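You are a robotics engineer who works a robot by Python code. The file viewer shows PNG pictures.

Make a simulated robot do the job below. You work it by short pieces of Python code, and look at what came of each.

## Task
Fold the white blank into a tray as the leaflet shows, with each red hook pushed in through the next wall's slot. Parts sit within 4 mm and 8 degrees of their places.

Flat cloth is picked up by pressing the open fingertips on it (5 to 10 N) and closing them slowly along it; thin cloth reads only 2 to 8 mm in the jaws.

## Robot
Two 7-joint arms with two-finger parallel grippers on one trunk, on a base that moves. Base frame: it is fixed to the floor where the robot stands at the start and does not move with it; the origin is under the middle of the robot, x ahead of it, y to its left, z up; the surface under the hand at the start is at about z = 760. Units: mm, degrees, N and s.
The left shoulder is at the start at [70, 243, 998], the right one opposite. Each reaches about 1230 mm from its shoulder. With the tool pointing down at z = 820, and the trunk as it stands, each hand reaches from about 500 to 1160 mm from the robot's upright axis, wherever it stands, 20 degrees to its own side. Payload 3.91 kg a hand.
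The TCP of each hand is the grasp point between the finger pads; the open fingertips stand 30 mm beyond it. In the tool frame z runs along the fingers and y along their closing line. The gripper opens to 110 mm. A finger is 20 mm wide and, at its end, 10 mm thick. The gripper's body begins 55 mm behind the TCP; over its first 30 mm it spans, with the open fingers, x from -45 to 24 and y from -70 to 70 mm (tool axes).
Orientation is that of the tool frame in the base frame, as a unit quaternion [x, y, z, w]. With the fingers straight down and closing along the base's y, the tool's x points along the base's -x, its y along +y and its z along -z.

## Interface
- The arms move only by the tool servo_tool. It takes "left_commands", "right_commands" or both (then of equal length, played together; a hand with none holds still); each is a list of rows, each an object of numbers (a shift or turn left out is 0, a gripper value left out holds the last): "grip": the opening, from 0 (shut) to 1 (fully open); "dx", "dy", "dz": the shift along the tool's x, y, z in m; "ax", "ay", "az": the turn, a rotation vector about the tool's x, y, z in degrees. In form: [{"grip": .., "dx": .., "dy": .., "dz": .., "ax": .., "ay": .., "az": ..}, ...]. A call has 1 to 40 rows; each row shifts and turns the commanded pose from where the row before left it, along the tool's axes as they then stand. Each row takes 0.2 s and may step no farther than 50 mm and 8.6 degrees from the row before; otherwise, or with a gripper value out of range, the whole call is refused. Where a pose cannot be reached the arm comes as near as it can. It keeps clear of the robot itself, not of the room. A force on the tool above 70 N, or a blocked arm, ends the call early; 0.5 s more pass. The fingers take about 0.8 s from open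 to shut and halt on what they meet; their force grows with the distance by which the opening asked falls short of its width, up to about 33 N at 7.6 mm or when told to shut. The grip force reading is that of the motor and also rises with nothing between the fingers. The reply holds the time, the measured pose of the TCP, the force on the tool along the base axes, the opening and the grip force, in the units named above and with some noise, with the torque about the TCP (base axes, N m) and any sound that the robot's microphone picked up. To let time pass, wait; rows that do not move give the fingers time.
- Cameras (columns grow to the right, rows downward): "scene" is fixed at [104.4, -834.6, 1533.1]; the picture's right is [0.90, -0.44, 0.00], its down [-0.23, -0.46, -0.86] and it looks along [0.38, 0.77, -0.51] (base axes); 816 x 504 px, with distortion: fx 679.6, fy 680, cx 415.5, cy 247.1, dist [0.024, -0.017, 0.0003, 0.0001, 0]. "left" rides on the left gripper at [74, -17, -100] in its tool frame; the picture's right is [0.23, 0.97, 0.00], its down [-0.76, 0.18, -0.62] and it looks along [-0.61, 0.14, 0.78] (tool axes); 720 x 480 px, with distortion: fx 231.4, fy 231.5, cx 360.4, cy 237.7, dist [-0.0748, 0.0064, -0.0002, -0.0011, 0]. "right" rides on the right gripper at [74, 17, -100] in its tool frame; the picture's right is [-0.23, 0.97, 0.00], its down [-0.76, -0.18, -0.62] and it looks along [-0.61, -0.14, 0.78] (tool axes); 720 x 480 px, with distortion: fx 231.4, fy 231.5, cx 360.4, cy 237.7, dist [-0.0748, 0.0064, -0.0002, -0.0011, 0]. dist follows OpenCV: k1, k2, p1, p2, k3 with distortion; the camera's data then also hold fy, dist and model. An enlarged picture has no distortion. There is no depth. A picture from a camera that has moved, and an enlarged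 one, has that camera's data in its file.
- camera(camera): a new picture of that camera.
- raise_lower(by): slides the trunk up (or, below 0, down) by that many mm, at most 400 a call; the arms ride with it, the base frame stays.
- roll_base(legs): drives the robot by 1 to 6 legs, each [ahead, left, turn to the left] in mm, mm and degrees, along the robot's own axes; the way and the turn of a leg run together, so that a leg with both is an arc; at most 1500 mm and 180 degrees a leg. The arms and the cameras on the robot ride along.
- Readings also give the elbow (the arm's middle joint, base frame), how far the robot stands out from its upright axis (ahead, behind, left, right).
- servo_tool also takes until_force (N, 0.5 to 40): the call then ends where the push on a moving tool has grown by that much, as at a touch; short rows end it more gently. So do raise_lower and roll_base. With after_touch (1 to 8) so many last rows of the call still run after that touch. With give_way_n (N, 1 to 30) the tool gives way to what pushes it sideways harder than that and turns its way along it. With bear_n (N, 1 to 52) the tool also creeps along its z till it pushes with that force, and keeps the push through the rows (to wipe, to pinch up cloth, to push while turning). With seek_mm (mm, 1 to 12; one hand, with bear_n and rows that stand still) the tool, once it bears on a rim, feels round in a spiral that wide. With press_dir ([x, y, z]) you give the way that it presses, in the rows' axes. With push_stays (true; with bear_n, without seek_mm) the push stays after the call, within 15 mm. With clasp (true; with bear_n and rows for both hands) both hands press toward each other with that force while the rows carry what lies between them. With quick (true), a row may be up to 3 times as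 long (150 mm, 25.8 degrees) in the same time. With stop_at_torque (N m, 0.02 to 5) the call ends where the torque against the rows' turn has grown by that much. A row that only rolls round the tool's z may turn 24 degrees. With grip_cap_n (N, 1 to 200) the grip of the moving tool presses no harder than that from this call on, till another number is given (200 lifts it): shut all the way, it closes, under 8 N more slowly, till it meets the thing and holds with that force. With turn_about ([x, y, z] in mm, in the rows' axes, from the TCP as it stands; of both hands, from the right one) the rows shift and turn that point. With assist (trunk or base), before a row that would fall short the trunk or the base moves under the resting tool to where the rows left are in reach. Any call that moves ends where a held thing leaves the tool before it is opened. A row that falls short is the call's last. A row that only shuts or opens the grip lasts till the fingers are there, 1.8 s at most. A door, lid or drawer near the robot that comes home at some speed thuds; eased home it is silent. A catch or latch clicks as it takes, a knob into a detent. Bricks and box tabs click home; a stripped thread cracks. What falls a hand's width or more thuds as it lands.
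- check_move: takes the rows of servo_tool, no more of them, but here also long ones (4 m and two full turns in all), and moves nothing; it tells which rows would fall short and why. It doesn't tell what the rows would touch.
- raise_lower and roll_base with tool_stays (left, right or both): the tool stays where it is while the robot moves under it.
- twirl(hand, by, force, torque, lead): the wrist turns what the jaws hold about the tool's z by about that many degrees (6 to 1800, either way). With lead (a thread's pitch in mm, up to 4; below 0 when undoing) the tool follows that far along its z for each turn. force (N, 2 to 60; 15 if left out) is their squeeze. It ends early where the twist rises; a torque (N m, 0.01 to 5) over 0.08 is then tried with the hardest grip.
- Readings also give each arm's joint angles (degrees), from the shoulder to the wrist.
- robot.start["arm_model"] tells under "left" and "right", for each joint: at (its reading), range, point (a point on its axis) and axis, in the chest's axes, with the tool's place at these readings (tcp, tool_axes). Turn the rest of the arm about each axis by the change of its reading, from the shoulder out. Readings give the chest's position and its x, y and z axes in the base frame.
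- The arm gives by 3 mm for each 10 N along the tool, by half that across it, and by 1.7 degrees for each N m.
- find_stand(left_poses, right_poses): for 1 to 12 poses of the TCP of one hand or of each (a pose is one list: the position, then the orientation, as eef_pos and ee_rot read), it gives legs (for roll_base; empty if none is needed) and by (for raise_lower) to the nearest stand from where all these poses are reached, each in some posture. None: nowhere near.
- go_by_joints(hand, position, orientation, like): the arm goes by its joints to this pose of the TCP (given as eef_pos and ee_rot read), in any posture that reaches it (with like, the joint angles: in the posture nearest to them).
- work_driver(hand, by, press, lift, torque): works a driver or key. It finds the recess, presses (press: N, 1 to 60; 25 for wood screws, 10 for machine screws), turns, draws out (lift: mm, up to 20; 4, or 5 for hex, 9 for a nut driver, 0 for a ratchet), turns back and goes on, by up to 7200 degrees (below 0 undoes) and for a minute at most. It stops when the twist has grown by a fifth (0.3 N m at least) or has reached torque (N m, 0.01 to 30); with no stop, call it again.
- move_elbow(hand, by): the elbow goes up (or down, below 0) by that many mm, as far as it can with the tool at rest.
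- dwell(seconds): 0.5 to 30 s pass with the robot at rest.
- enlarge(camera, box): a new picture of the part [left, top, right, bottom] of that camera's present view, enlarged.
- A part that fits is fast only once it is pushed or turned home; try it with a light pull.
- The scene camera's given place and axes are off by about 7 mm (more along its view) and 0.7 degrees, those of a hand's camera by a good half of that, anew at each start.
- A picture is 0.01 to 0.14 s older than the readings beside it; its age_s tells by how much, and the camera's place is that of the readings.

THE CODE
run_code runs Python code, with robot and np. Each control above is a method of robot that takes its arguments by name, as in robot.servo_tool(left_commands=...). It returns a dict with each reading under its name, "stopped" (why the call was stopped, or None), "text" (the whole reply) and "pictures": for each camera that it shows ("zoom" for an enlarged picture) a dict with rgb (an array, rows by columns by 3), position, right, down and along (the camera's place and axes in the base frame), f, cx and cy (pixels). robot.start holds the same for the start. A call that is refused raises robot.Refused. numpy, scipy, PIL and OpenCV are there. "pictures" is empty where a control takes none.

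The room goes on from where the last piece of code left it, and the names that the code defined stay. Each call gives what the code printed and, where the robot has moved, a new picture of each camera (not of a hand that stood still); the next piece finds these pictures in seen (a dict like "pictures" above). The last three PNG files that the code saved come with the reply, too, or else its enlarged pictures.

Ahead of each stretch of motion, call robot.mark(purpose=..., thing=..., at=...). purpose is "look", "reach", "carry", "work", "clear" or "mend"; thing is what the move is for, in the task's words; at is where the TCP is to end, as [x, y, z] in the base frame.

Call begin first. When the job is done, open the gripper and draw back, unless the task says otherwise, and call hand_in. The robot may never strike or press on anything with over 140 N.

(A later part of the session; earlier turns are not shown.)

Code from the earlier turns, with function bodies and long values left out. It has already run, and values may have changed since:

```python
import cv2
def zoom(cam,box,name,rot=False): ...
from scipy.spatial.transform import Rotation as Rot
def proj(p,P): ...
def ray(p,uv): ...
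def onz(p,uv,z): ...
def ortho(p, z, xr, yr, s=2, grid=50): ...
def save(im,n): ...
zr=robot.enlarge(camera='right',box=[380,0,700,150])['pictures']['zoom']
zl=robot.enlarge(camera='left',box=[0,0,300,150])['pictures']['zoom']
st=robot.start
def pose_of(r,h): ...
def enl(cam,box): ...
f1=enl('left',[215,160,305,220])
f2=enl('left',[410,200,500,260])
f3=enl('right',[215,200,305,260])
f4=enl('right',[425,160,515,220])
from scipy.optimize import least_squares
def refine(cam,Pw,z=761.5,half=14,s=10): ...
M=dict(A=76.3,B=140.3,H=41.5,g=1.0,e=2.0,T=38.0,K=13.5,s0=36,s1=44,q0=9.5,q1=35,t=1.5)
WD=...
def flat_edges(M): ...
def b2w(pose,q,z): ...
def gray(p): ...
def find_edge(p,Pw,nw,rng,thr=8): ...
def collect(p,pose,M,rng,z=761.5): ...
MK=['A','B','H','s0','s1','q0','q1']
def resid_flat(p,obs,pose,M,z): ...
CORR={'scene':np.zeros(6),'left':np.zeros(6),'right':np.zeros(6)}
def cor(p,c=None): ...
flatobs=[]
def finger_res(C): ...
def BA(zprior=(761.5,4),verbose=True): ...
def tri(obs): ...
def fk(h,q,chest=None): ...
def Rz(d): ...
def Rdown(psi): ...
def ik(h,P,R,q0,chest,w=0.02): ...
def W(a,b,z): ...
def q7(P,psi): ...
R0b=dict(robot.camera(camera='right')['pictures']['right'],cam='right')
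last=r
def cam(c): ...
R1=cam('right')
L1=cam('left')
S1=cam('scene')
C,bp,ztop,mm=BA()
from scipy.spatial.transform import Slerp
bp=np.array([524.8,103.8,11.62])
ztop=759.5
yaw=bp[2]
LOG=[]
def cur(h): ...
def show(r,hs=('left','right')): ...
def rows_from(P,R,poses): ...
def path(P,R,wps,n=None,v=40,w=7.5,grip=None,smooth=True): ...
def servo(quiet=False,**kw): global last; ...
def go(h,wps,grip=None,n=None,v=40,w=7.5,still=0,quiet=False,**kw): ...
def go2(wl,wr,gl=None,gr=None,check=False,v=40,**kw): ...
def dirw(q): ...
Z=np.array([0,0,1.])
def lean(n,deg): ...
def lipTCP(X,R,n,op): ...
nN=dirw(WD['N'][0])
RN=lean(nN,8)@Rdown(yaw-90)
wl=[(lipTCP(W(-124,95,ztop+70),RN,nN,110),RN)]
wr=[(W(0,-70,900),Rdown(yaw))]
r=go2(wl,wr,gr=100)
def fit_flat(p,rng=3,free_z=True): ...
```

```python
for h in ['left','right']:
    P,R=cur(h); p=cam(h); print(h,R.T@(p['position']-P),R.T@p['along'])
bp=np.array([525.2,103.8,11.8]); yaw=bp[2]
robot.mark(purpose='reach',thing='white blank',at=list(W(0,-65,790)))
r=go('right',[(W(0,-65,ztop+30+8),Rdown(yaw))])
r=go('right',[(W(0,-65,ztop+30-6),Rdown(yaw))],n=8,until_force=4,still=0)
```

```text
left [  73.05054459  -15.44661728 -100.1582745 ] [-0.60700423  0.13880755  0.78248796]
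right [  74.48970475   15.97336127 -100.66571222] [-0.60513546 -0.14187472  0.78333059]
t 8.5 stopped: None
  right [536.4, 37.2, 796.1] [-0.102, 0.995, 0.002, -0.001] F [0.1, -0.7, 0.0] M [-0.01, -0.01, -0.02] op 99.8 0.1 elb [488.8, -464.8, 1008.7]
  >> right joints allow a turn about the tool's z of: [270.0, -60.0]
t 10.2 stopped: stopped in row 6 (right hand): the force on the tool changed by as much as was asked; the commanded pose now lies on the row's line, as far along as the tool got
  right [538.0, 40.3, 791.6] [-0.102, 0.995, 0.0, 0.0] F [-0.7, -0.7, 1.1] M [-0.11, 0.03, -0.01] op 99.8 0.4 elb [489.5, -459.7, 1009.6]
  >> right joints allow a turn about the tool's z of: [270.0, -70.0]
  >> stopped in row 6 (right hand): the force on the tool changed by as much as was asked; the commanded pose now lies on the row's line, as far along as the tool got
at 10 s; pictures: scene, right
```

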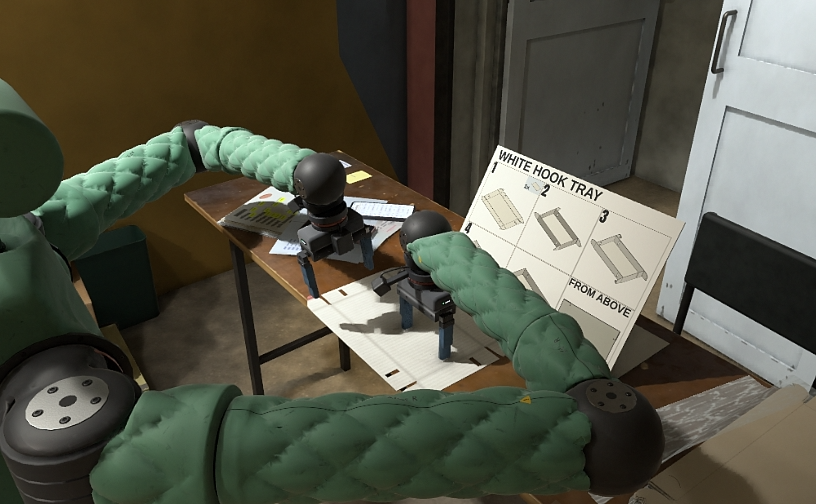

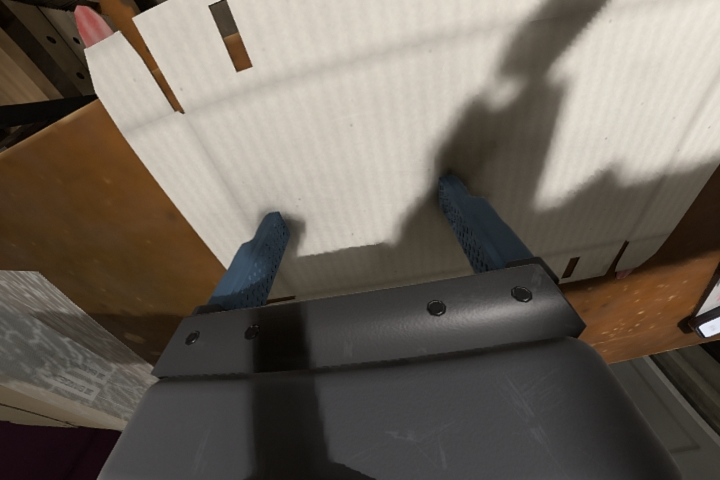

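```python
ztop=761.6; ZT=760.0
def Q(q): return Rot.from_quat(q).as_matrix()
for p in (zr,f3,f4): p['tool']=pose_of(st,'right')
for p in (zl,f1,f2): p['tool']=pose_of(st,'left')
flatobs[3][0]['tool']=(np.array([518.8,-72.0,1097.1]),Q([-0.101,0.995,-0.001,0.0]))
flatobs[4][0]['tool']=(np.array([355.6,522.1,1041.1]),Q([-0.103,0.995,-0.001,-0.002]))
flatobs[5][0]['tool']=(np.array([539.5,35.6,901.5]),Q([-0.101,0.995,-0.001,-0.001]))
flatobs[6][0]['tool']=(np.array([429.8,180.9,869.0]),Q([0.631,0.772,0.055,0.044]))
NOM={'left':np.array([74,-17,-100.]),'right':np.array([74,17,-100.])}
def cor(p,c=None,e=None):
    if c is None: c=CORR[p['cam']]
    R=np.stack([p['right'],p['down'],p['along']],1)
    U,_,V=np.linalg.svd(R); R=U@V
    R2=R@Rot.from_rotvec(np.radians(c[:3])).as_matrix()
    q=dict(p)
    if p['cam']=='scene': q['position']=p['position']+R@c[3:]
    else:
        P,Rt=p['tool']; off=Rt@(NOM[p['cam']]+c[3:])
        if e is not None:
            Re=Rot.from_rotvec(np.radians(e[:3])).as_matrix(); off=Re@off+e[3:]; R2=Re@R2
        q['position']=P+off
    q['right'],q['down'],q['along']=R2.T
    return q
_enl=enl; _cam=cam
def enl(c,box):
    p=_enl(c,box)
    if c!='scene': p['tool']=cur(c)
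    gray(p); return p
def cam(c):
    p=_cam(c)
    if c!='scene': p['tool']=cur(c)
    gray(p); return p
def BA2():
    nv=len(flatobs)
    def unpack(x):
        C={'scene':x[0:6],'left':x[6:12],'right':x[12:18]}; mm=dict(M); mm.update(zip(MK,x[21:28]))
        return C,x[18:21],mm,x[28:].reshape(nv,6)
    def F(x):
        C,pose,mm,E=unpack(x); out=[finger_res(C)]
        for (p,obs),e in zip(flatobs,E): out.append(resid_flat(cor(p,C[p['cam']],e),obs,pose,mm,ztop)/0.4)
        out+=[C['scene']/[.45,.45,.45,5,5,14],C['left']/[.3,.3,.3,3,3,4],C['right']/[.3,.3,.3,3,3,4],(E/[.15,.15,.15,1,1,1]).ravel()]
        return np.concatenate(out)
    x0=np.r_[CORR['scene'],CORR['left'],CORR['right'],bp,[M[k] for k in MK],np.zeros(6*nv)]
    s=least_squares(F,x0,loss='soft_l1',f_scale=2,max_nfev=25)
    C,pose,mm,E=unpack(s.x)
    for k in C: print(k,C[k].round(2))
    print(pose.round(2),{k:float(round(mm[k],2)) for k in MK},'cost',s.cost); print(E.round(2)); print('finger',(finger_res(C)*0.35).round(1))
    CORR.update(C); M.update(mm); return pose
CORR['left']=np.zeros(6);CORR['right']=np.zeros(6)
bp=BA2()
p=cam('right'); obs=fit_flat(p,3); flatobs.append((p,obs))
im=p['rgb'].copy()
for k,uv in obs: cv2.circle(im,tuple(np.round(uv).astype(int)),2,(255,0,0),-1)
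save(im,'a.png')
bp=BA2()
```

```text
scene [ 0.6  -0.82 -0.4  -1.51  4.37 -3.02]
left [ 0.31 -0.08  0.15  2.89 -3.2  -2.05]
right [-0.01  0.36  0.11  0.75  0.85  3.09]
[524.52 103.78  11.64] {'A': 75.73, 'B': 139.68, 'H': 41.98, 's0': 36.69, 's1': 44.91, 'q0': 9.08, 'q1': 34.65} cost 48.784469243588966
[[ 0.   -0.    0.   -0.   -0.   -0.  ]
 [ 0.05  0.03  0.04 -0.19  0.48  0.08]
 [-0.08  0.02 -0.04  0.04 -0.88  0.9 ]
 [-0.02 -0.01  0.01 -0.17  0.87  0.33]
 [ 0.    0.04 -0.   -0.13 -0.27  0.06]
 [ 0.04 -0.01 -0.01 -0.91 -0.13  0.58]
 [ 0.02 -0.08  0.02  1.86  0.   -0.04]]
finger [-0.2 -0.  -0.1  0.1  0.1  0.1 -0.1 -0.  -0.1  0.2 -0.1  0.  -0.2  0.1
 -0.1  0.2  0.2  0.  -0.2 -0.2 -0.1  0.3 -0.2  0.1]
right 28 [524.42 103.58  11.62 760.81] 0.16
scene [ 0.6  -0.82 -0.39 -1.55  4.41 -3.05]
left [ 0.31 -0.09  0.16  2.89 -3.2  -2.05]
right [-0.02  0.36  0.11  0.8   0.84  3.01]
[524.47 103.76  11.64] {'A': 75.72, 'B': 139.68, 'H': 41.99, 's0': 36.68, 's1': 44.91, 'q0': 9.08, 'q1': 34.66} cost 51.28591569901714
[[-0.    0.    0.    0.   -0.    0.  ]
 [ 0.05  0.03  0.04 -0.21  0.45  0.02]
 [-0.08  0.02 -0.04  0.02 -0.89  0.9 ]
 [-0.02 -0.01  0.   -0.18  0.84  0.25]
 [ 0.    0.04 -0.   -0.14 -0.28  0.05]
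 [ 0.04 -0.01 -0.02 -0.92 -0.15  0.5 ]
 [ 0.02 -0.08  0.01  1.82 -0.01 -0.04]
 [ 0.02 -0.02  0.01  0.09  0.1   0.66]]
finger [-0.2 -0.  -0.1  0.1  0.1  0.1 -0.2 -0.  -0.1  0.2 -0.1  0.  -0.2  0.1
 -0.1  0.2  0.2  0.  -0.2 -0.2 -0.2  0.3 -0.2  0.1]
at 10 s; pictures: a.png
```

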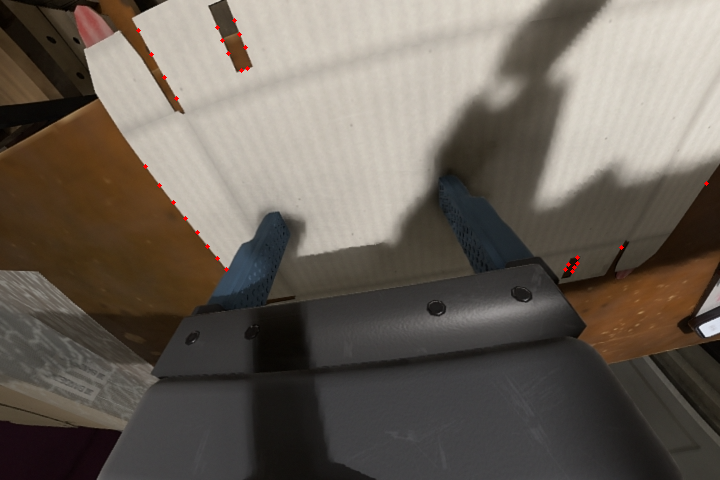

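```python
yaw=bp[2]
robot.mark(purpose='work',thing='white blank',at=list(cur('right')[0]))
r=servo(right_commands=[{'dx':0.0}]*3,bear_n=22,push_stays=True)
nN=dirw(WD['N'][0]); RN=lean(nN,8)@Rdown(yaw-90)
def toB(P):
    d=Rz(-bp[2])@(np.asarray(P,float)-[bp[0],bp[1],ZT]); return d
def lip(h,n):
    P,R=cur(h); sg=np.sign(R[:,1]@n); return P+R@np.array([0,sg*last[h+'_opening']/2,30])
def FB(h): return Rz(-bp[2])@np.array(last.get(h+'_mean force',last[h+'_wrist_force']))
T=lipTCP(W(-122,95,ztop-8),RN,nN,110)
robot.mark(purpose='reach',thing='near wall of the blank',at=list(T))
r=go('left',[(T,RN)],v=25); print(toB(lip('left',nN)))
r=go('left',[(lipTCP(W(-113,95,ztop-8),RN,nN,110),RN)],n=6,until_force=2.5); print(toB(lip('left',nN)),FB('left'))
```

```text
t 10.9 stopped: None
  right [537.9, 40.3, 791.3] [-0.102, 0.995, 0.0, 0.001] F [-0.09, -2.57, 14.7] M [-0.01, 0.06, -0.24] op 99.9 0.3 elb [490.6, -456.6, 1005.7]
  >> right joints allow a turn about the tool's z of: [270.0, -70.0]
t 12.3 stopped: None
  left [436.5, 182.0, 789.0] [0.631, 0.772, 0.055, 0.044] F [0.4, 0.4, -0.3] M [0.03, -0.03, -0.01] op 109.6 0.0 elb [249.1, 649.3, 924.2]
  >> left joints allow a turn about the tool's z of: [170.0, -180.0]
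[-120.41443549   94.56875755   -8.40551093]
t 13.8 stopped: stopped in row 5 (left hand): the force on the tool changed by as much as was asked; the commanded pose now lies on the row's line, as far along as the tool got
  left [439.8, 183.7, 791.2] [0.631, 0.772, 0.055, 0.044] F [0.3, -0.5, -0.7] M [0.0, 0.0, -0.02] op 109.6 0.0 elb [250.4, 646.5, 927.3]
  >> left joints allow a turn about the tool's z of: [170.0, -180.0]
  >> stopped in row 5 (left hand): the force on the tool changed by as much as was asked; the commanded pose now lies on the row's line, as far along as the tool got
[-116.83936125   95.56817947   -6.20551093] [ 0.19297981 -0.55023522 -0.7       ]
at 14 s; pictures: scene, left
```

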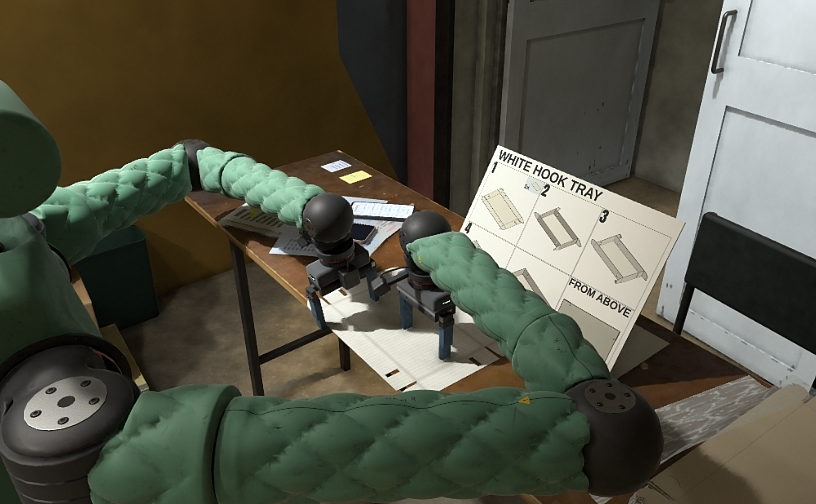

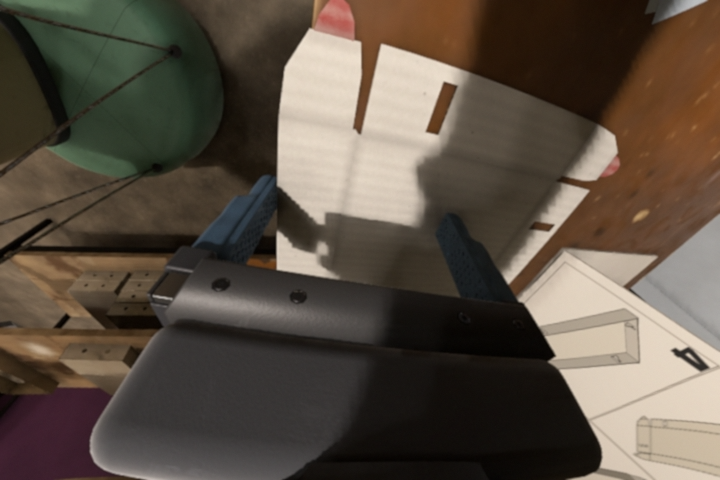

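```python
show(last,['right'])
def arc_rows(h,n,th0,th1,steps,H=42.0):
    P,R=cur(h); poses=[]
    for th in np.radians(np.linspace(th0,th1,steps+1)[1:]):
        poses.append((P+n*H*(np.cos(th)-np.cos(np.radians(th0)))+Z*H*(np.sin(th)-np.sin(np.radians(th0))),R))
    return rows_from(P,R,poses)
P,R=cur('left')
robot.mark(purpose='work',thing='near wall of the blank',at=list(P-nN*50+Z*30))
r=servo(left_commands=[{'dx':0.0}]*2+arc_rows('left',nN,0,40,8),bear_n=5,press_dir=[float(v) for v in R.T@(-nN)])
print(toB(lip('left',nN)),FB('left')); show(last,['right'])
```

```text
t 13.8 stopped: stopped in row 5 (left hand): the force on the tool changed by as much as was asked; the commanded pose now lies on the row's line, as far along as the tool got
  right [538.0, 40.4, 791.3] [-0.102, 0.995, 0.0, 0.0] F [-1.5, -3.1, 20.5] M [-0.05, 0.05, -0.26] op 99.9 0.1 elb [490.5, -460.9, 1005.9]
  >> left joints allow a turn about the tool's z of: [170.0, -180.0]
  >> stopped in row 5 (left hand): the force on the tool changed by as much as was asked; the commanded pose now lies on the row's line, as far along as the tool got
t 16.2 stopped: None
  left [447.6, 185.1, 818.3] [0.632, 0.772, 0.054, 0.043] F [-2.5, 0.4, -1.3] M [0.01, 0.03, -0.06] op 109.6 0.1 elb [254.1, 645.4, 939.7]
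  >> left joints allow a turn about the tool's z of: [160.0, -180.0]
[-109.02506182   95.45722051   21.03966164] [-2.36793121  0.89604786 -1.3       ]
t 16.2 stopped: None
  right [538.4, 40.7, 791.3] [-0.101, 0.995, 0.0, 0.002] F [1.5, -1.5, 22.8] M [-0.07, 0.0, -0.27] op 99.9 0.1 elb [490.6, -460.9, 1007.3]
  >> left joints allow a turn about the tool's z of: [160.0, -180.0]
at 16 s; pictures: scene, left
```

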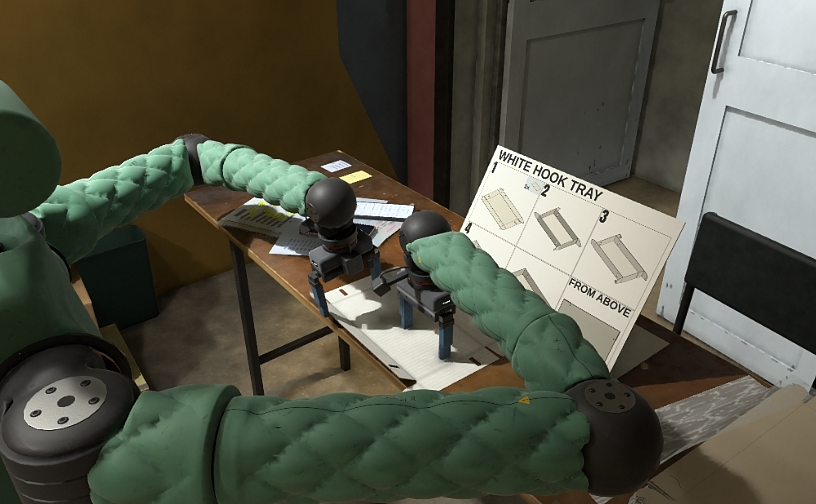

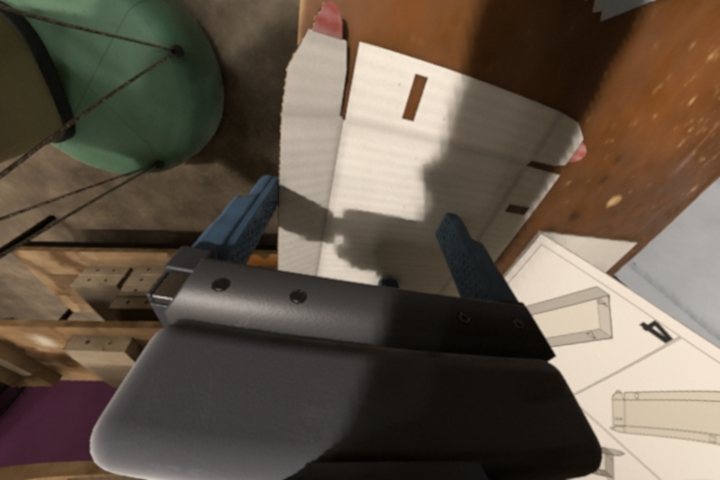

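```python
M.update(T=38.2,K=13.6,e=2.0,g=1.0)
ANG={w:[0.,0.,0.] for w in WD}; ANG['N'][0]=38
def frames(w,ang,pose=None):
    if pose is None: pose=bp
    Rb=Rz(pose[2]); n=Rb@np.r_[WD[w][0],0]; s=Rb@np.r_[WD[w][1],0]
    D,Lh=(M['A'],M['B']) if w in 'FN' else (M['B'],M['A'])
    th,ph,ka=np.radians(ang); O=np.array([pose[0],pose[1],ZT+0.8+(pose[3] if len(pose)>3 else 0)])+n*D
    u=n*np.cos(th)+Z*np.sin(th); m=-n*np.sin(th)+Z*np.cos(th)
    O2=O+s*(Lh+M['e']); d=s*np.cos(ph)+m*np.sin(ph); m2=-s*np.sin(ph)+m*np.cos(ph)
    O3=O2+d*M['T']; d3=d*np.cos(ka)+m2*np.sin(ka); m3=-d*np.sin(ka)+m2*np.cos(ka)
    return Lh,u,(O,s,m),(O2,d,m2),(O3,d3,m3)
TAB=[(0,3.9),(26.3,5),(38.2,7.8),(38.2,30.7),(22,40.1),(0,42)]
HOOK=[(0,11.2),(7.5,12.7),(11.9,16),(13.6,20.3),(12.4,23.9),(6.2,27.8),(0,29.1)]
def polys(w,ang,pose=None,eye=None):
    Lh,u,fw,ft,fh=frames(w,ang,pose); out={}
    for nm,f,pts in (('wall',fw,[(-Lh+1,0),(-Lh+1,M['H']),(Lh+2,M['H']),(Lh+2,2),(Lh,0)]),('slot',fw,[(-Lh+M['s0'],M['q0']),(-Lh+M['s0'],M['q1']),(-Lh+M['s1'],M['q1']),(-Lh+M['s1'],M['q0'])]),('tab',ft,TAB),('hook',fh,HOOK)):
        O,d,m=f; off=0 if eye is None else 0.8*np.sign((eye-O)@m)
        out[nm]=np.array([O+d*a+u*h+m*off for a,h in pts])
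    return out
def overlay(p,walls='NLFR',ang=None,pose=None,sc=1.5):
    q=cor(p); ang=ang or ANG; im=cv2.resize(p['rgb'],None,fx=sc,fy=sc,interpolation=cv2.INTER_CUBIC)
    im=(255*(im/255.)**0.75).astype(np.uint8)
    for w in walls:
        for nm,P in polys(w,ang[w],pose,q['position']).items():
            for a,b in zip(P,np.roll(P,-1,0)):
                n=max(2,int(np.linalg.norm(a-b)/1.5)); X=a+np.linspace(0,1,n)[:,None]*(b-a)
                X=X[(X-q['position'])@q['along']>0.35*np.linalg.norm(X-q['position'],axis=1)]
                for uv in (proj(q,X)+.5)*sc-.5:
                    if 0<=uv[0]<im.shape[1] and 0<=uv[1]<im.shape[0]: cv2.circle(im,(int(round(uv[0]*16)),int(round(uv[1]*16))),12,(0,255,0) if nm!='hook' else (0,255,255),-1,cv2.LINE_AA,4)
    return im
def look(c,X,half=45):
    p=cam(c); q=cor(p); uv=proj(q,X); d=(np.asarray(X)-q['position'])@q['along']; hw=max(half*q['f']/d,28)
    return enl(c,[uv[0]-1.5*hw,uv[1]-hw,uv[0]+1.5*hw,uv[1]+hw])
p=enl('left',[220,0,620,280]); save(overlay(p),'a.png')
p=enl('scene',[295,255,525,410]); save(overlay(p),'b.png')
```

```text
at 16 s; pictures: a.png, b.png
```

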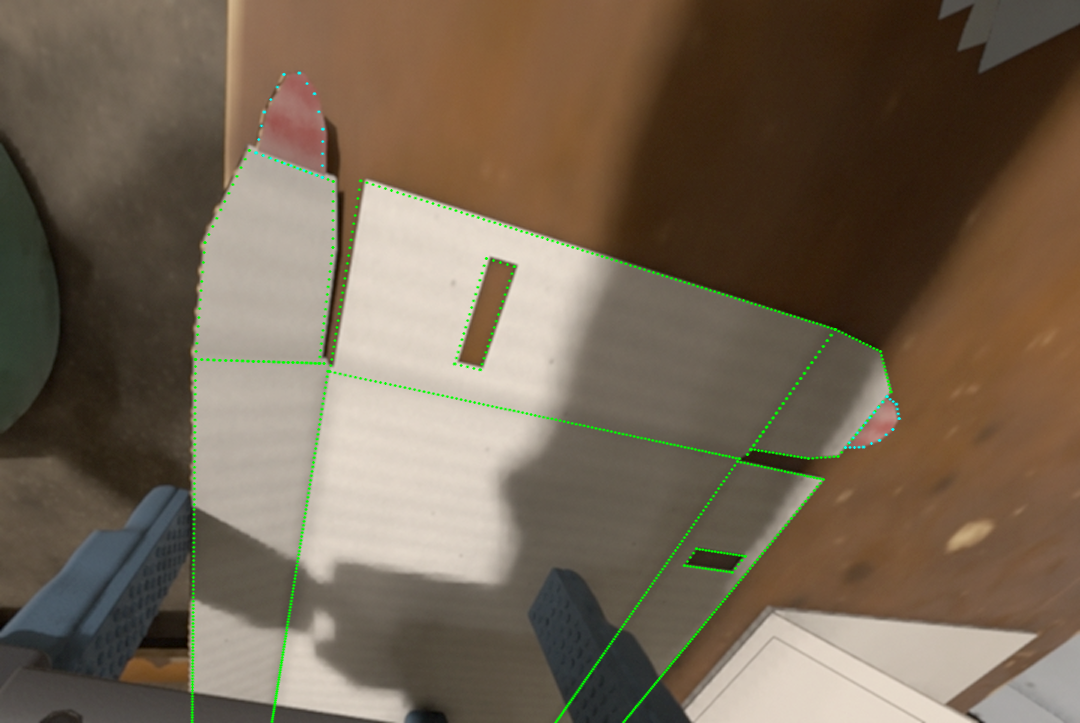

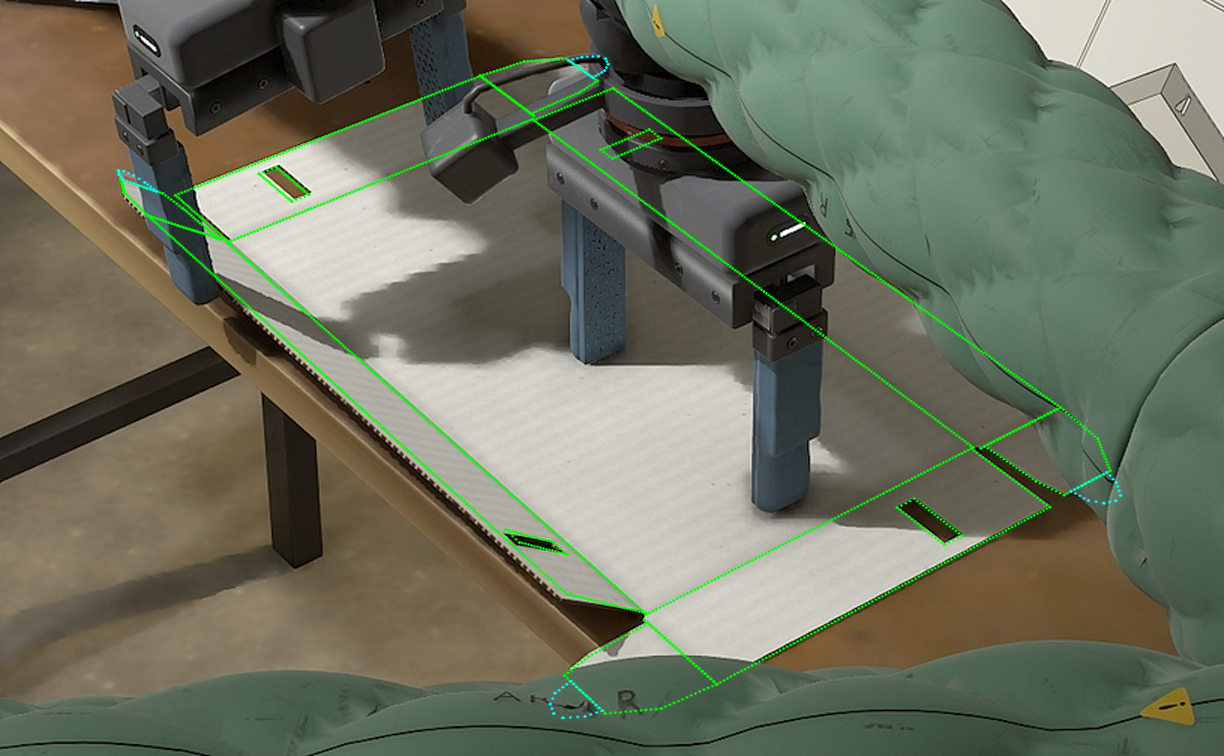

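```python
def lip_for(w,along,th,z):
    n,s=WD[w]; D=M['A'] if w in 'FN' else M['B']; t=np.radians(th)
    q=n*(D+0.8/np.sin(t)+(z-0.8)/np.tan(t))+s*along
    return W(q[0],q[1],ZT+z)
wp=[(lipTCP(X,RN,nN,110),RN) for X in (W(-102,95,ZT+27.5),W(-93.5,95,ZT+31),W(-82,95,ZT+32),lip_for('N',95,105,30))]
r=go('left',wp,v=7,still=3); print(toB(lip('left',nN)),FB('left'))
def fit_ang(ps,free,parts,rng=(3,1.5),pose_free=False,ang=None,pose=None,verbose=True,thr=10):
    ang={w:list(v) for w,v in (ang or ANG).items()}; pose=np.array(bp if pose is None else pose,float); pose0=pose.copy()
    def setx(x):
        a={w:list(v) for w,v in ang.items()}
        for (w,i),v in zip(free,x): a[w][i]=v
        return a,(x[len(free):] if pose_free else pose)
    x=np.r_[[ang[w][i] for w,i in free],pose if pose_free else []]; x00=x.copy()
    qs=[cor(p) for p in ps]
    for g in rng:
        a,po=setx(x); obs=[]
        for qi,q in enumerate(qs):
            for w,nm in parts:
                P=polys(w,a[w],po,q['position'])[nm]; c=P.mean(0); nrm=np.cross(P[1]-P[0],P[2]-P[1])
                for k in {'wall':[0,1],'slot':[0,1,2,3],'tab':[0,1,3,4],'hook':[0,1,2,3,4,5]}[nm]:
                    A,B=P[k],P[(k+1)%len(P)]; L=np.linalg.norm(B-A); o=np.cross(B-A,nrm); o/=np.linalg.norm(o); o*=np.sign(o@(A-c))*(-1 if nm=='slot' else 1)
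                    for f in np.linspace(0,1,max(2,min(20,int(L/4)))+2)[1:-1]:
                        X=A+f*(B-A); v=X-q['position']
                        if v@q['along']<0.35*np.linalg.norm(v): continue
                        e=np.cross(v,B-A); e/=np.linalg.norm(e); e*=np.sign(e@o)
                        uv=find_edge(q,X,e,g,thr=thr)
                        if uv is not None: obs.append((qi,w,nm,k,ray(q,uv)[0]))
        def F(x):
            a,po=setx(x); PP={}; out=[]
            for qi,w,nm,k,d in obs:
                if (qi,w) not in PP: PP[qi,w]=polys(w,a[w],po,qs[qi]['position'])
                P=PP[qi,w][nm]; A,B=P[k],P[(k+1)%len(P)]; e=np.cross(d,B-A); out.append((A-qs[qi]['position'])@e/np.linalg.norm(e))
            return np.r_[out,0.02*(x-x00)]
        s=least_squares(F,x,loss='cauchy',f_scale=0.25*g); x=s.x
    a,po=setx(x)
    if verbose: print('fit',len(obs),'inl',int((abs(s.fun[:len(obs)])<.5).sum()),{w+str(i):round(float(a[w][i]),1) for w,i in free},np.round(po,2))
    return a,po
ANG['N'][0]=105
p=enl('scene',[295,255,525,410]); a,po=fit_ang([p],[('N',0)],[('N','wall'),('N','slot')]); save(overlay(p,ang=a),'a.png')
r=go('left',[(lipTCP(lip_for('N',95,65,30),RN,nN,110),RN)],v=8,still=2); print(toB(lip('left',nN)),FB('left'))
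ANG['N'][0]=90
p=enl('scene',[295,255,525,410]); save(overlay(p),'b.png')
pl=enl('left',[220,0,620,280]); save(overlay(pl),'c.png')
```

```text
t 18.5 stopped: None
  left [489.1, 193.3, 827.9] [0.63, 0.774, 0.049, 0.043] F [-2.3, -0.67, 1.87] M [-0.02, 0.17, 0.0] op 109.6 0.0 elb [261.5, 639.4, 944.4]
  >> left joints allow a turn about the tool's z of: [160.0, -180.0]
[-67.01259597  94.6096648   31.03079884] [-2.38786944 -0.19230064  1.87      ]
fit 42 inl 32 {'N0': 105.1} [524.47 103.76  11.64]
t 19.8 stopped: None
  left [464.8, 189.4, 825.9] [0.63, 0.773, 0.059, 0.044] F [-0.4, -0.14, -0.03] M [-0.03, -0.02, 0.02] op 109.6 0.1 elb [255.2, 641.4, 946.0]
  >> left joints allow a turn about the tool's z of: [160.0, -180.0]
[-90.972194    96.13218487  28.18719303] [-0.42001739 -0.05643927 -0.03      ]
at 20 s; pictures: scene, left, a.png, b.png, c.png
```

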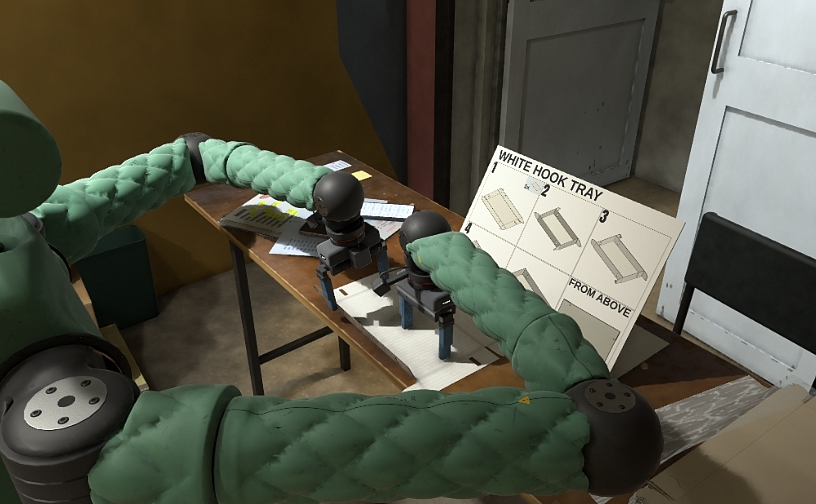

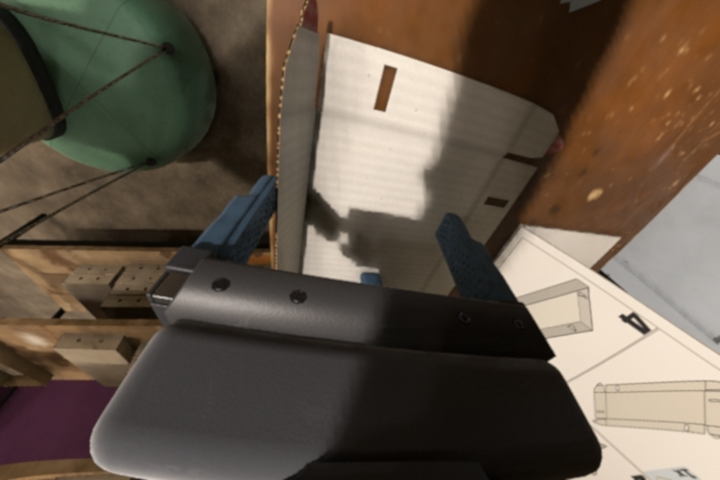

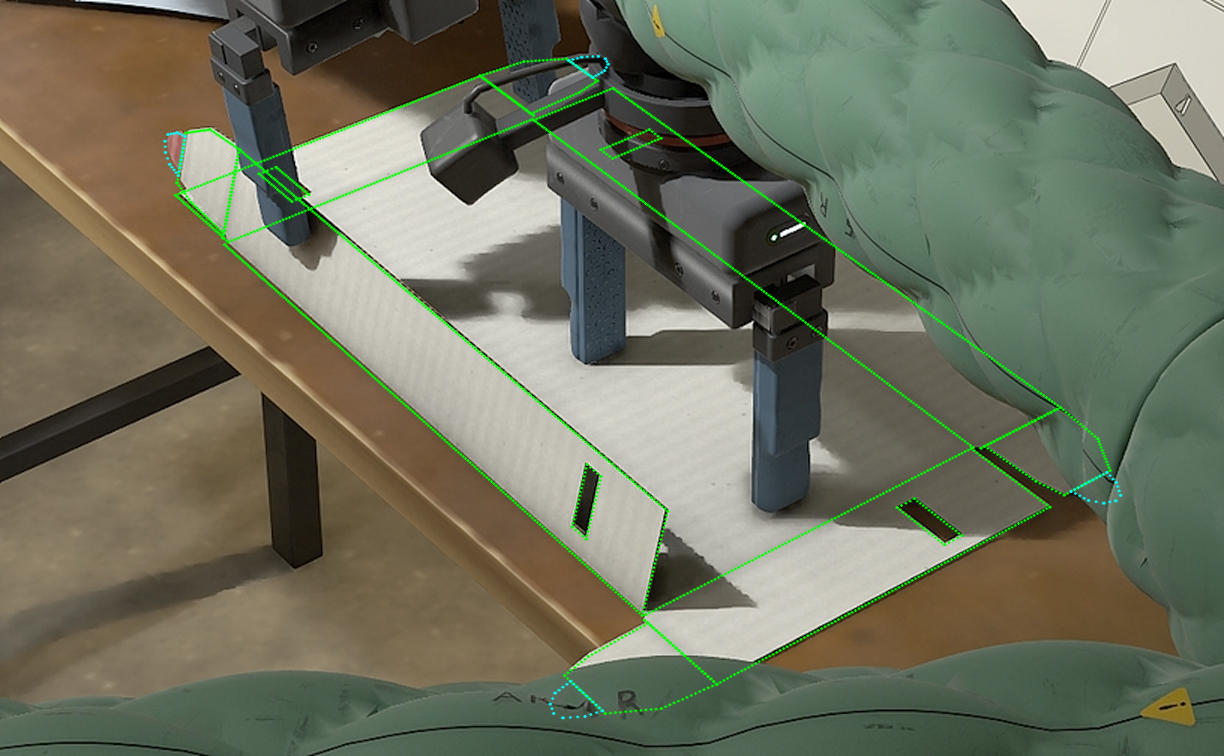

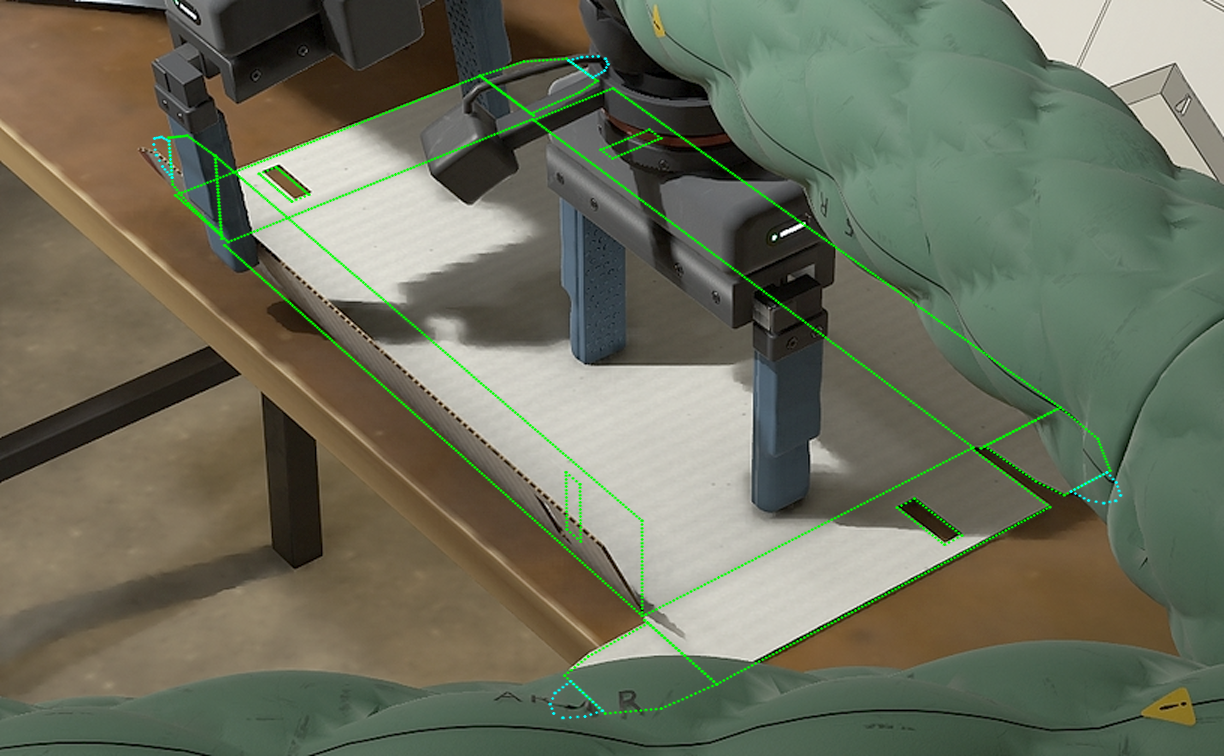

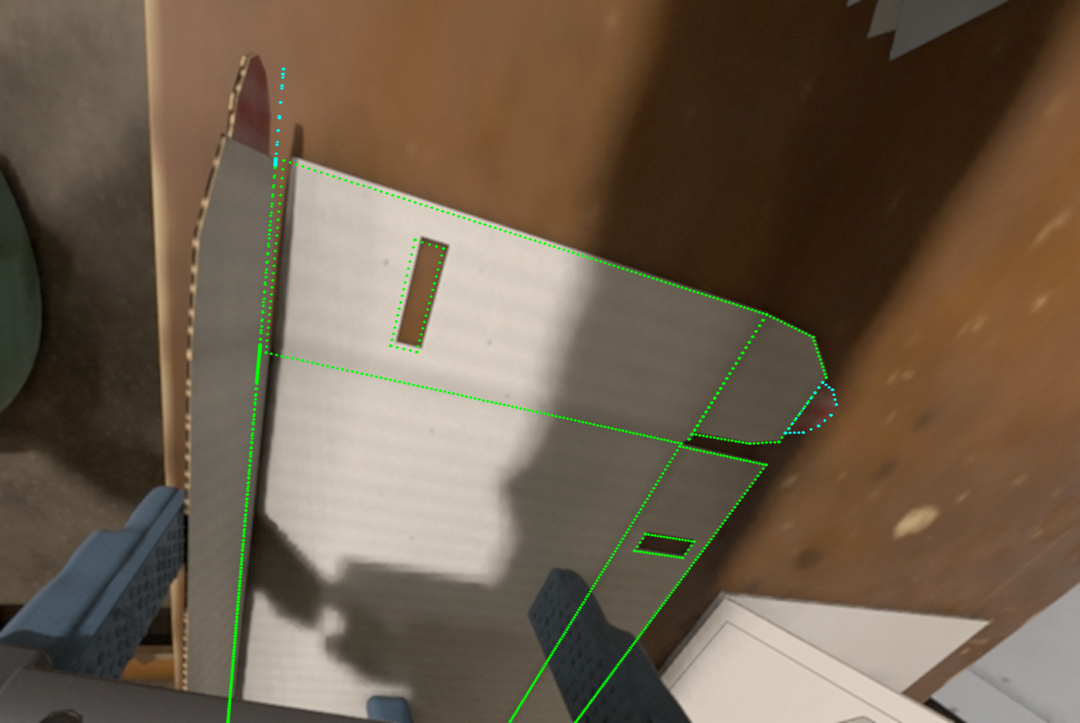

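```python
ANG['N'][0]=67
a,po=fit_ang([p,pl],[('N',0)],[('N','wall'),('N','tab')])
last=robot.dwell(seconds=2); print(FB('left'),FB('right'))
pz=look('left',lip('left',nN)+Z*8,15); save(pz['rgb'],'a.png')
```

```text
fit 57 inl 36 {'N0': 67.1} [524.47 103.76  11.64]
[-0.55946727 -0.4361151  -0.27      ] [-0.12851114 -0.52486654 22.55      ]
at 22 s; pictures: scene, a.png
```

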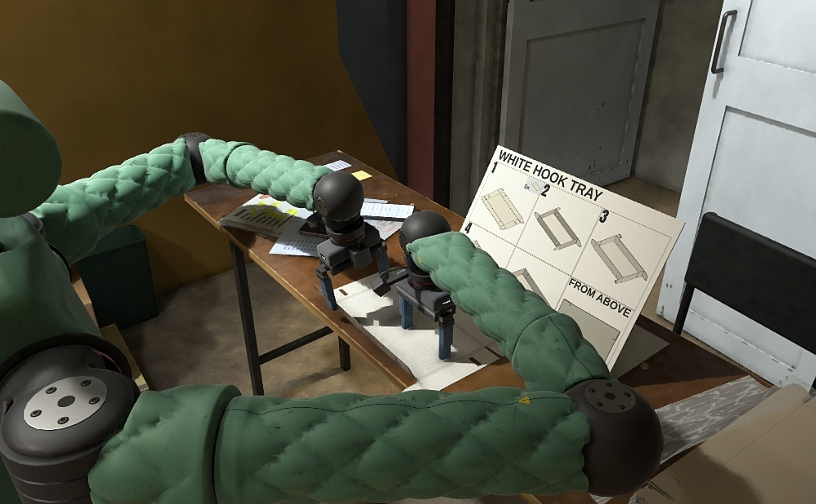

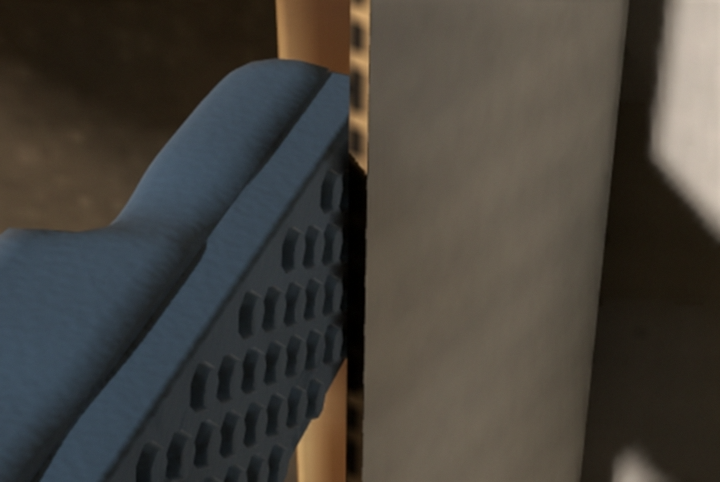

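```python
show(last,['left']); print(toB(lip('left',nN)))
wp=[(lipTCP(lip_for('N',95,th,0.8+31*np.sin(np.radians(th))),RN,nN,110),RN) for th in (90,105,120,135)]
r=go('left',wp,v=8,still=5); print(toB(lip('left',nN)),FB('left'),'target',toB(lip_for('N',95,135,22.7)))
ANG['N'][0]=135
p=enl('scene',[295,255,525,410]); a,po=fit_ang([p],[('N',0)],[('N','wall'),('N','slot')]); save(overlay(p,ang=a),'a.png')
wp=[(lipTCP(lip_for('N',95,th,29),RN,nN,110),RN) for th in (110,68)]
r=go('left',wp,v=9,still=2); print(toB(lip('left',nN)),FB('left'),'target',toB(lip_for('N',95,68,29)))
p=enl('scene',[295,255,525,410]); pl=enl('left',[220,0,620,280])
for g in (76,83,90):
    ANG['N'][0]=g; a,po=fit_ang([p],[('N',0)],[('N','wall'),('N','slot')])
ANG['N'][0]=85
save(overlay(p),'b.png'); save(overlay(pl),'c.png')
```

```text
t 21.8 stopped: None
  left [464.8, 189.5, 826.0] [0.63, 0.773, 0.059, 0.044] F [-0.46, -0.54, -0.27] M [-0.02, 0.0, 0.0] op 109.6 0.0 elb [255.2, 641.4, 946.0]
[-90.95202322  96.23012945  28.28719303]
t 24.1 stopped: None
  left [500.9, 195.7, 823.3] [0.63, 0.774, 0.049, 0.042] F [-5.93, -1.06, 3.13] M [-0.09, 0.33, 0.0] op 109.6 0.1 elb [262.5, 638.4, 939.8]
  >> left joints allow a turn about the tool's z of: [160.0, -180.0]
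[-55.01749924  94.63219135  26.49415402] [-6.02192352  0.15791494  3.13      ] target [-54.94810022  95.          22.7       ]
fit 44 inl 25 {'N0': 128.4} [524.47 103.76  11.64]
t 25.6 stopped: None
  left [470.6, 188.3, 822.7] [0.63, 0.773, 0.057, 0.049] F [0.22, -0.07, -0.36] M [-0.04, 0.0, 0.02] op 109.6 0.0 elb [256.2, 644.0, 945.0]
  >> left joints allow a turn about the tool's z of: [160.0, -180.0]
[-85.39199465  93.53560599  24.82718435] [ 0.20135851 -0.11293692 -0.36      ] target [-87.97309673  95.          29.        ]
fit 44 inl 36 {'N0': 73.2} [524.47 103.76  11.64]
fit 23 inl 9 {'N0': 78.6} [524.47 103.76  11.64]
fit 10 inl 5 {'N0': 87.9} [524.47 103.76  11.64]
at 26 s; pictures: scene, left, a.png, b.png, c.png
```

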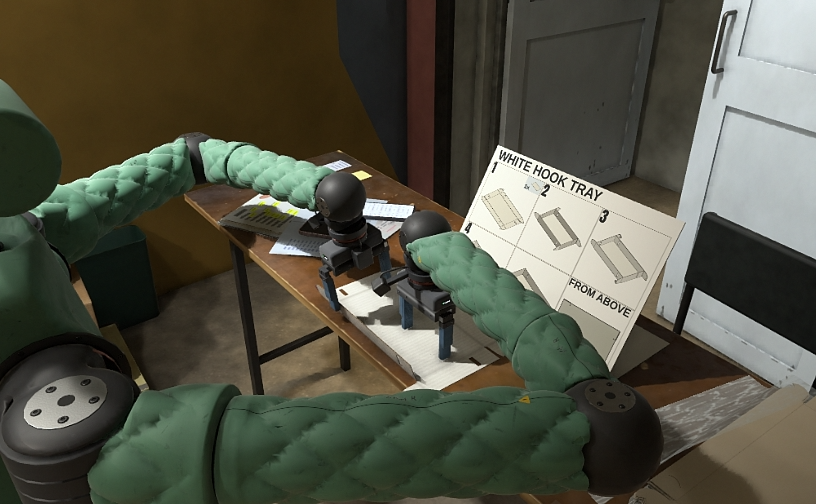

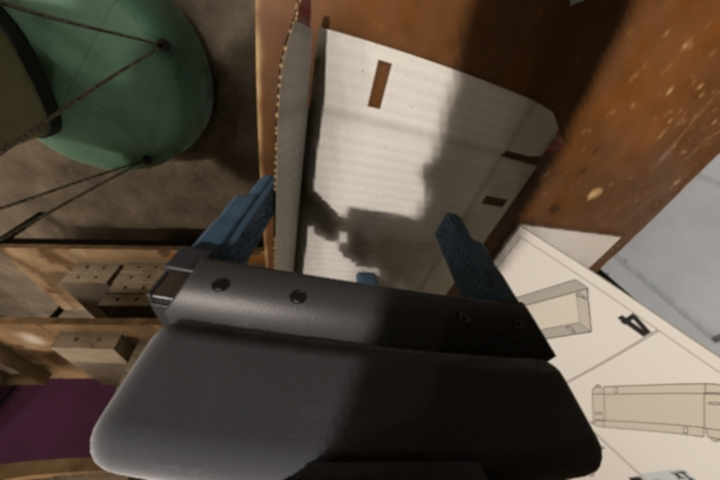

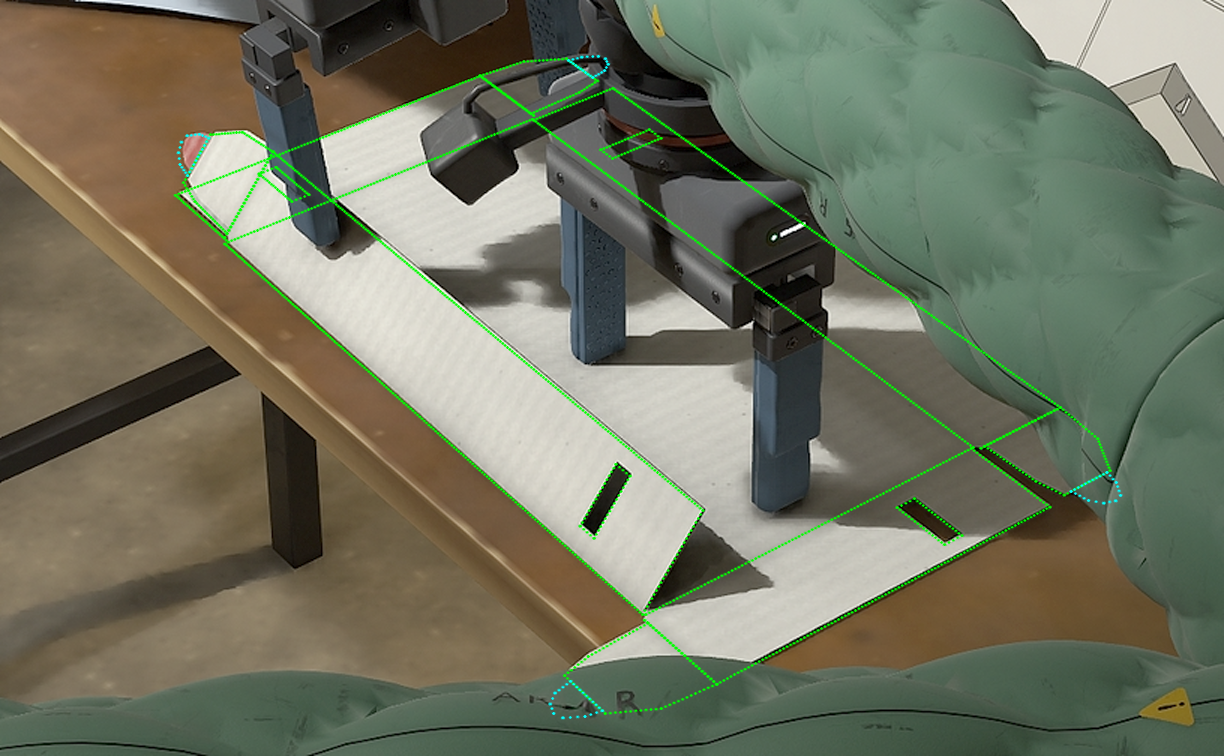

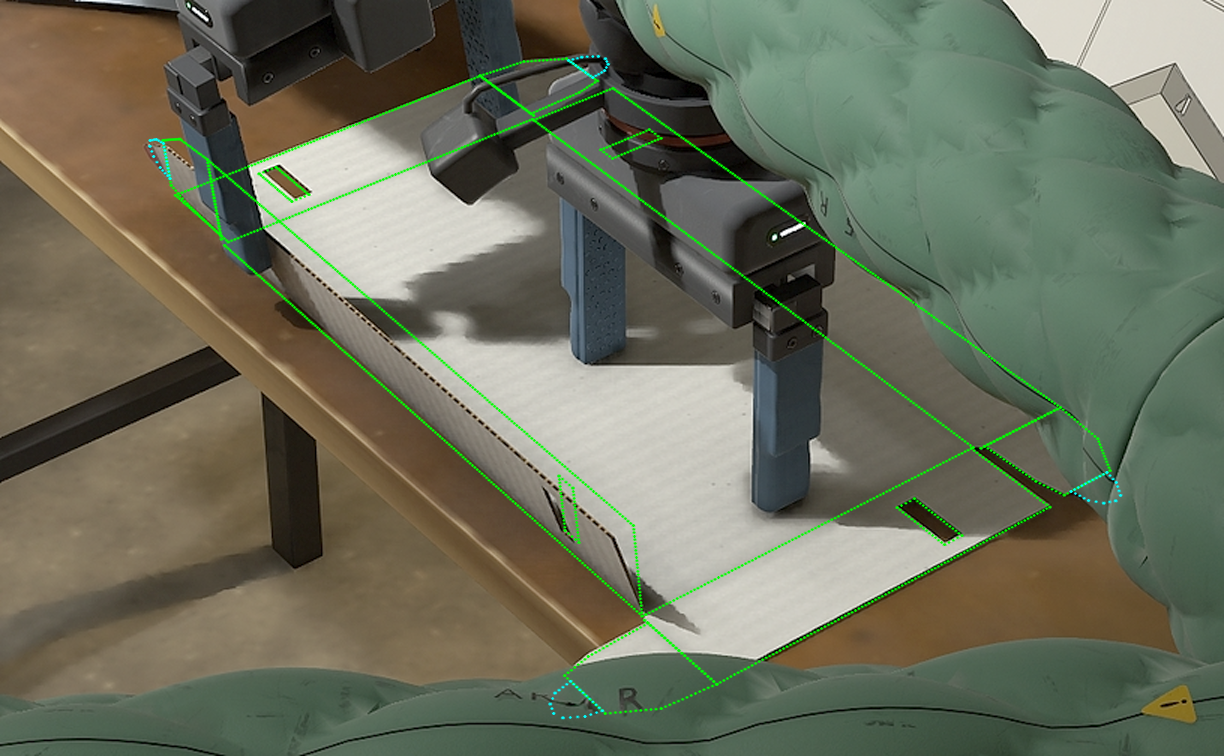

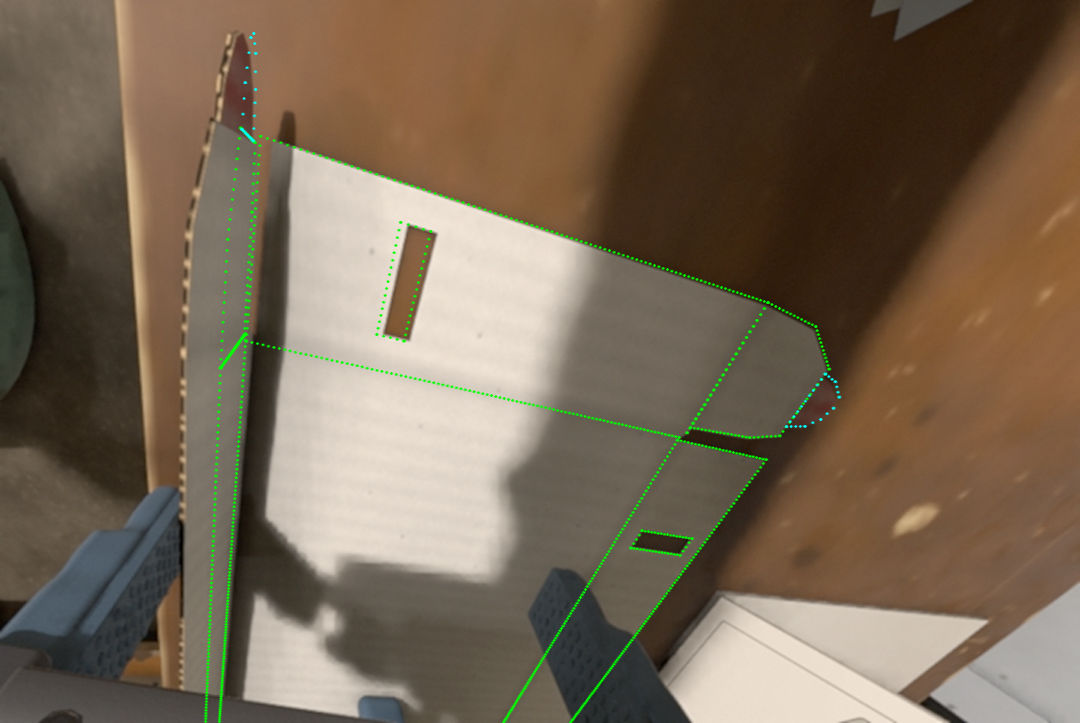

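```python
last=robot.dwell(seconds=2); print(FB('left'))
CMD={'left':cur('left'),'right':cur('right')}
def go(h,wps,grip=None,n=None,v=40,w=7.5,still=0,quiet=False,**kw):
    P,R=CMD[h]; ps=path(P,R,wps,n,v,w,grip); rows=rows_from(P,R,ps)+[{'dx':0.0}]*still
    r=servo(quiet=quiet,**{h+'_commands':rows},**kw)
    CMD[h]=cur(h) if (r['stopped'] or 'bear_n' in kw) else (ps[-1][0],ps[-1][1])
    return r
r=go('left',[(lipTCP(W(-96,95,ZT+27),RN,nN,110),RN)],v=9,still=5); print(toB(lip('left',nN)),FB('left'))
def scan(ps,w,i,parts,gs):
    for g in gs:
        a={k:list(v) for k,v in ANG.items()}; a[w][i]=g; fit_ang(ps,[(w,i)],parts,ang=a)
p=enl('scene',[365,345,445,400]); pl=enl('left',[220,0,620,280]); pr=cam('right')
scan([p],'N',0,[('N','wall'),('N','slot')],(60,65,70,75))
ANG['N'][0]=68
save(overlay(p),'b.png'); save(overlay(pl),'c.png'); save(overlay(pr),'d.png')
```

```text
[-0.13337918 -0.00316135 -0.21      ]
t 29.3 stopped: None
  left [458.7, 188.1, 825.3] [0.63, 0.774, 0.055, 0.043] F [-0.04, 0.17, 0.02] M [0.0, 0.01, -0.02] op 109.6 0.1 elb [253.0, 644.0, 944.1]
  >> left joints allow a turn about the tool's z of: [160.0, -180.0]
[-97.49251319  95.90334474  27.96393965] [-0.0048875   0.17457409  0.02      ]
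fit 10 inl 6 {'N0': 59.0} [524.47 103.76  11.64]
fit 31 inl 25 {'N0': 68.0} [524.47 103.76  11.64]
fit 31 inl 25 {'N0': 68.0} [524.47 103.76  11.64]
fit 22 inl 19 {'N0': 68.4} [524.47 103.76  11.64]
at 29 s; pictures: scene, left, b.png, c.png, d.png
```

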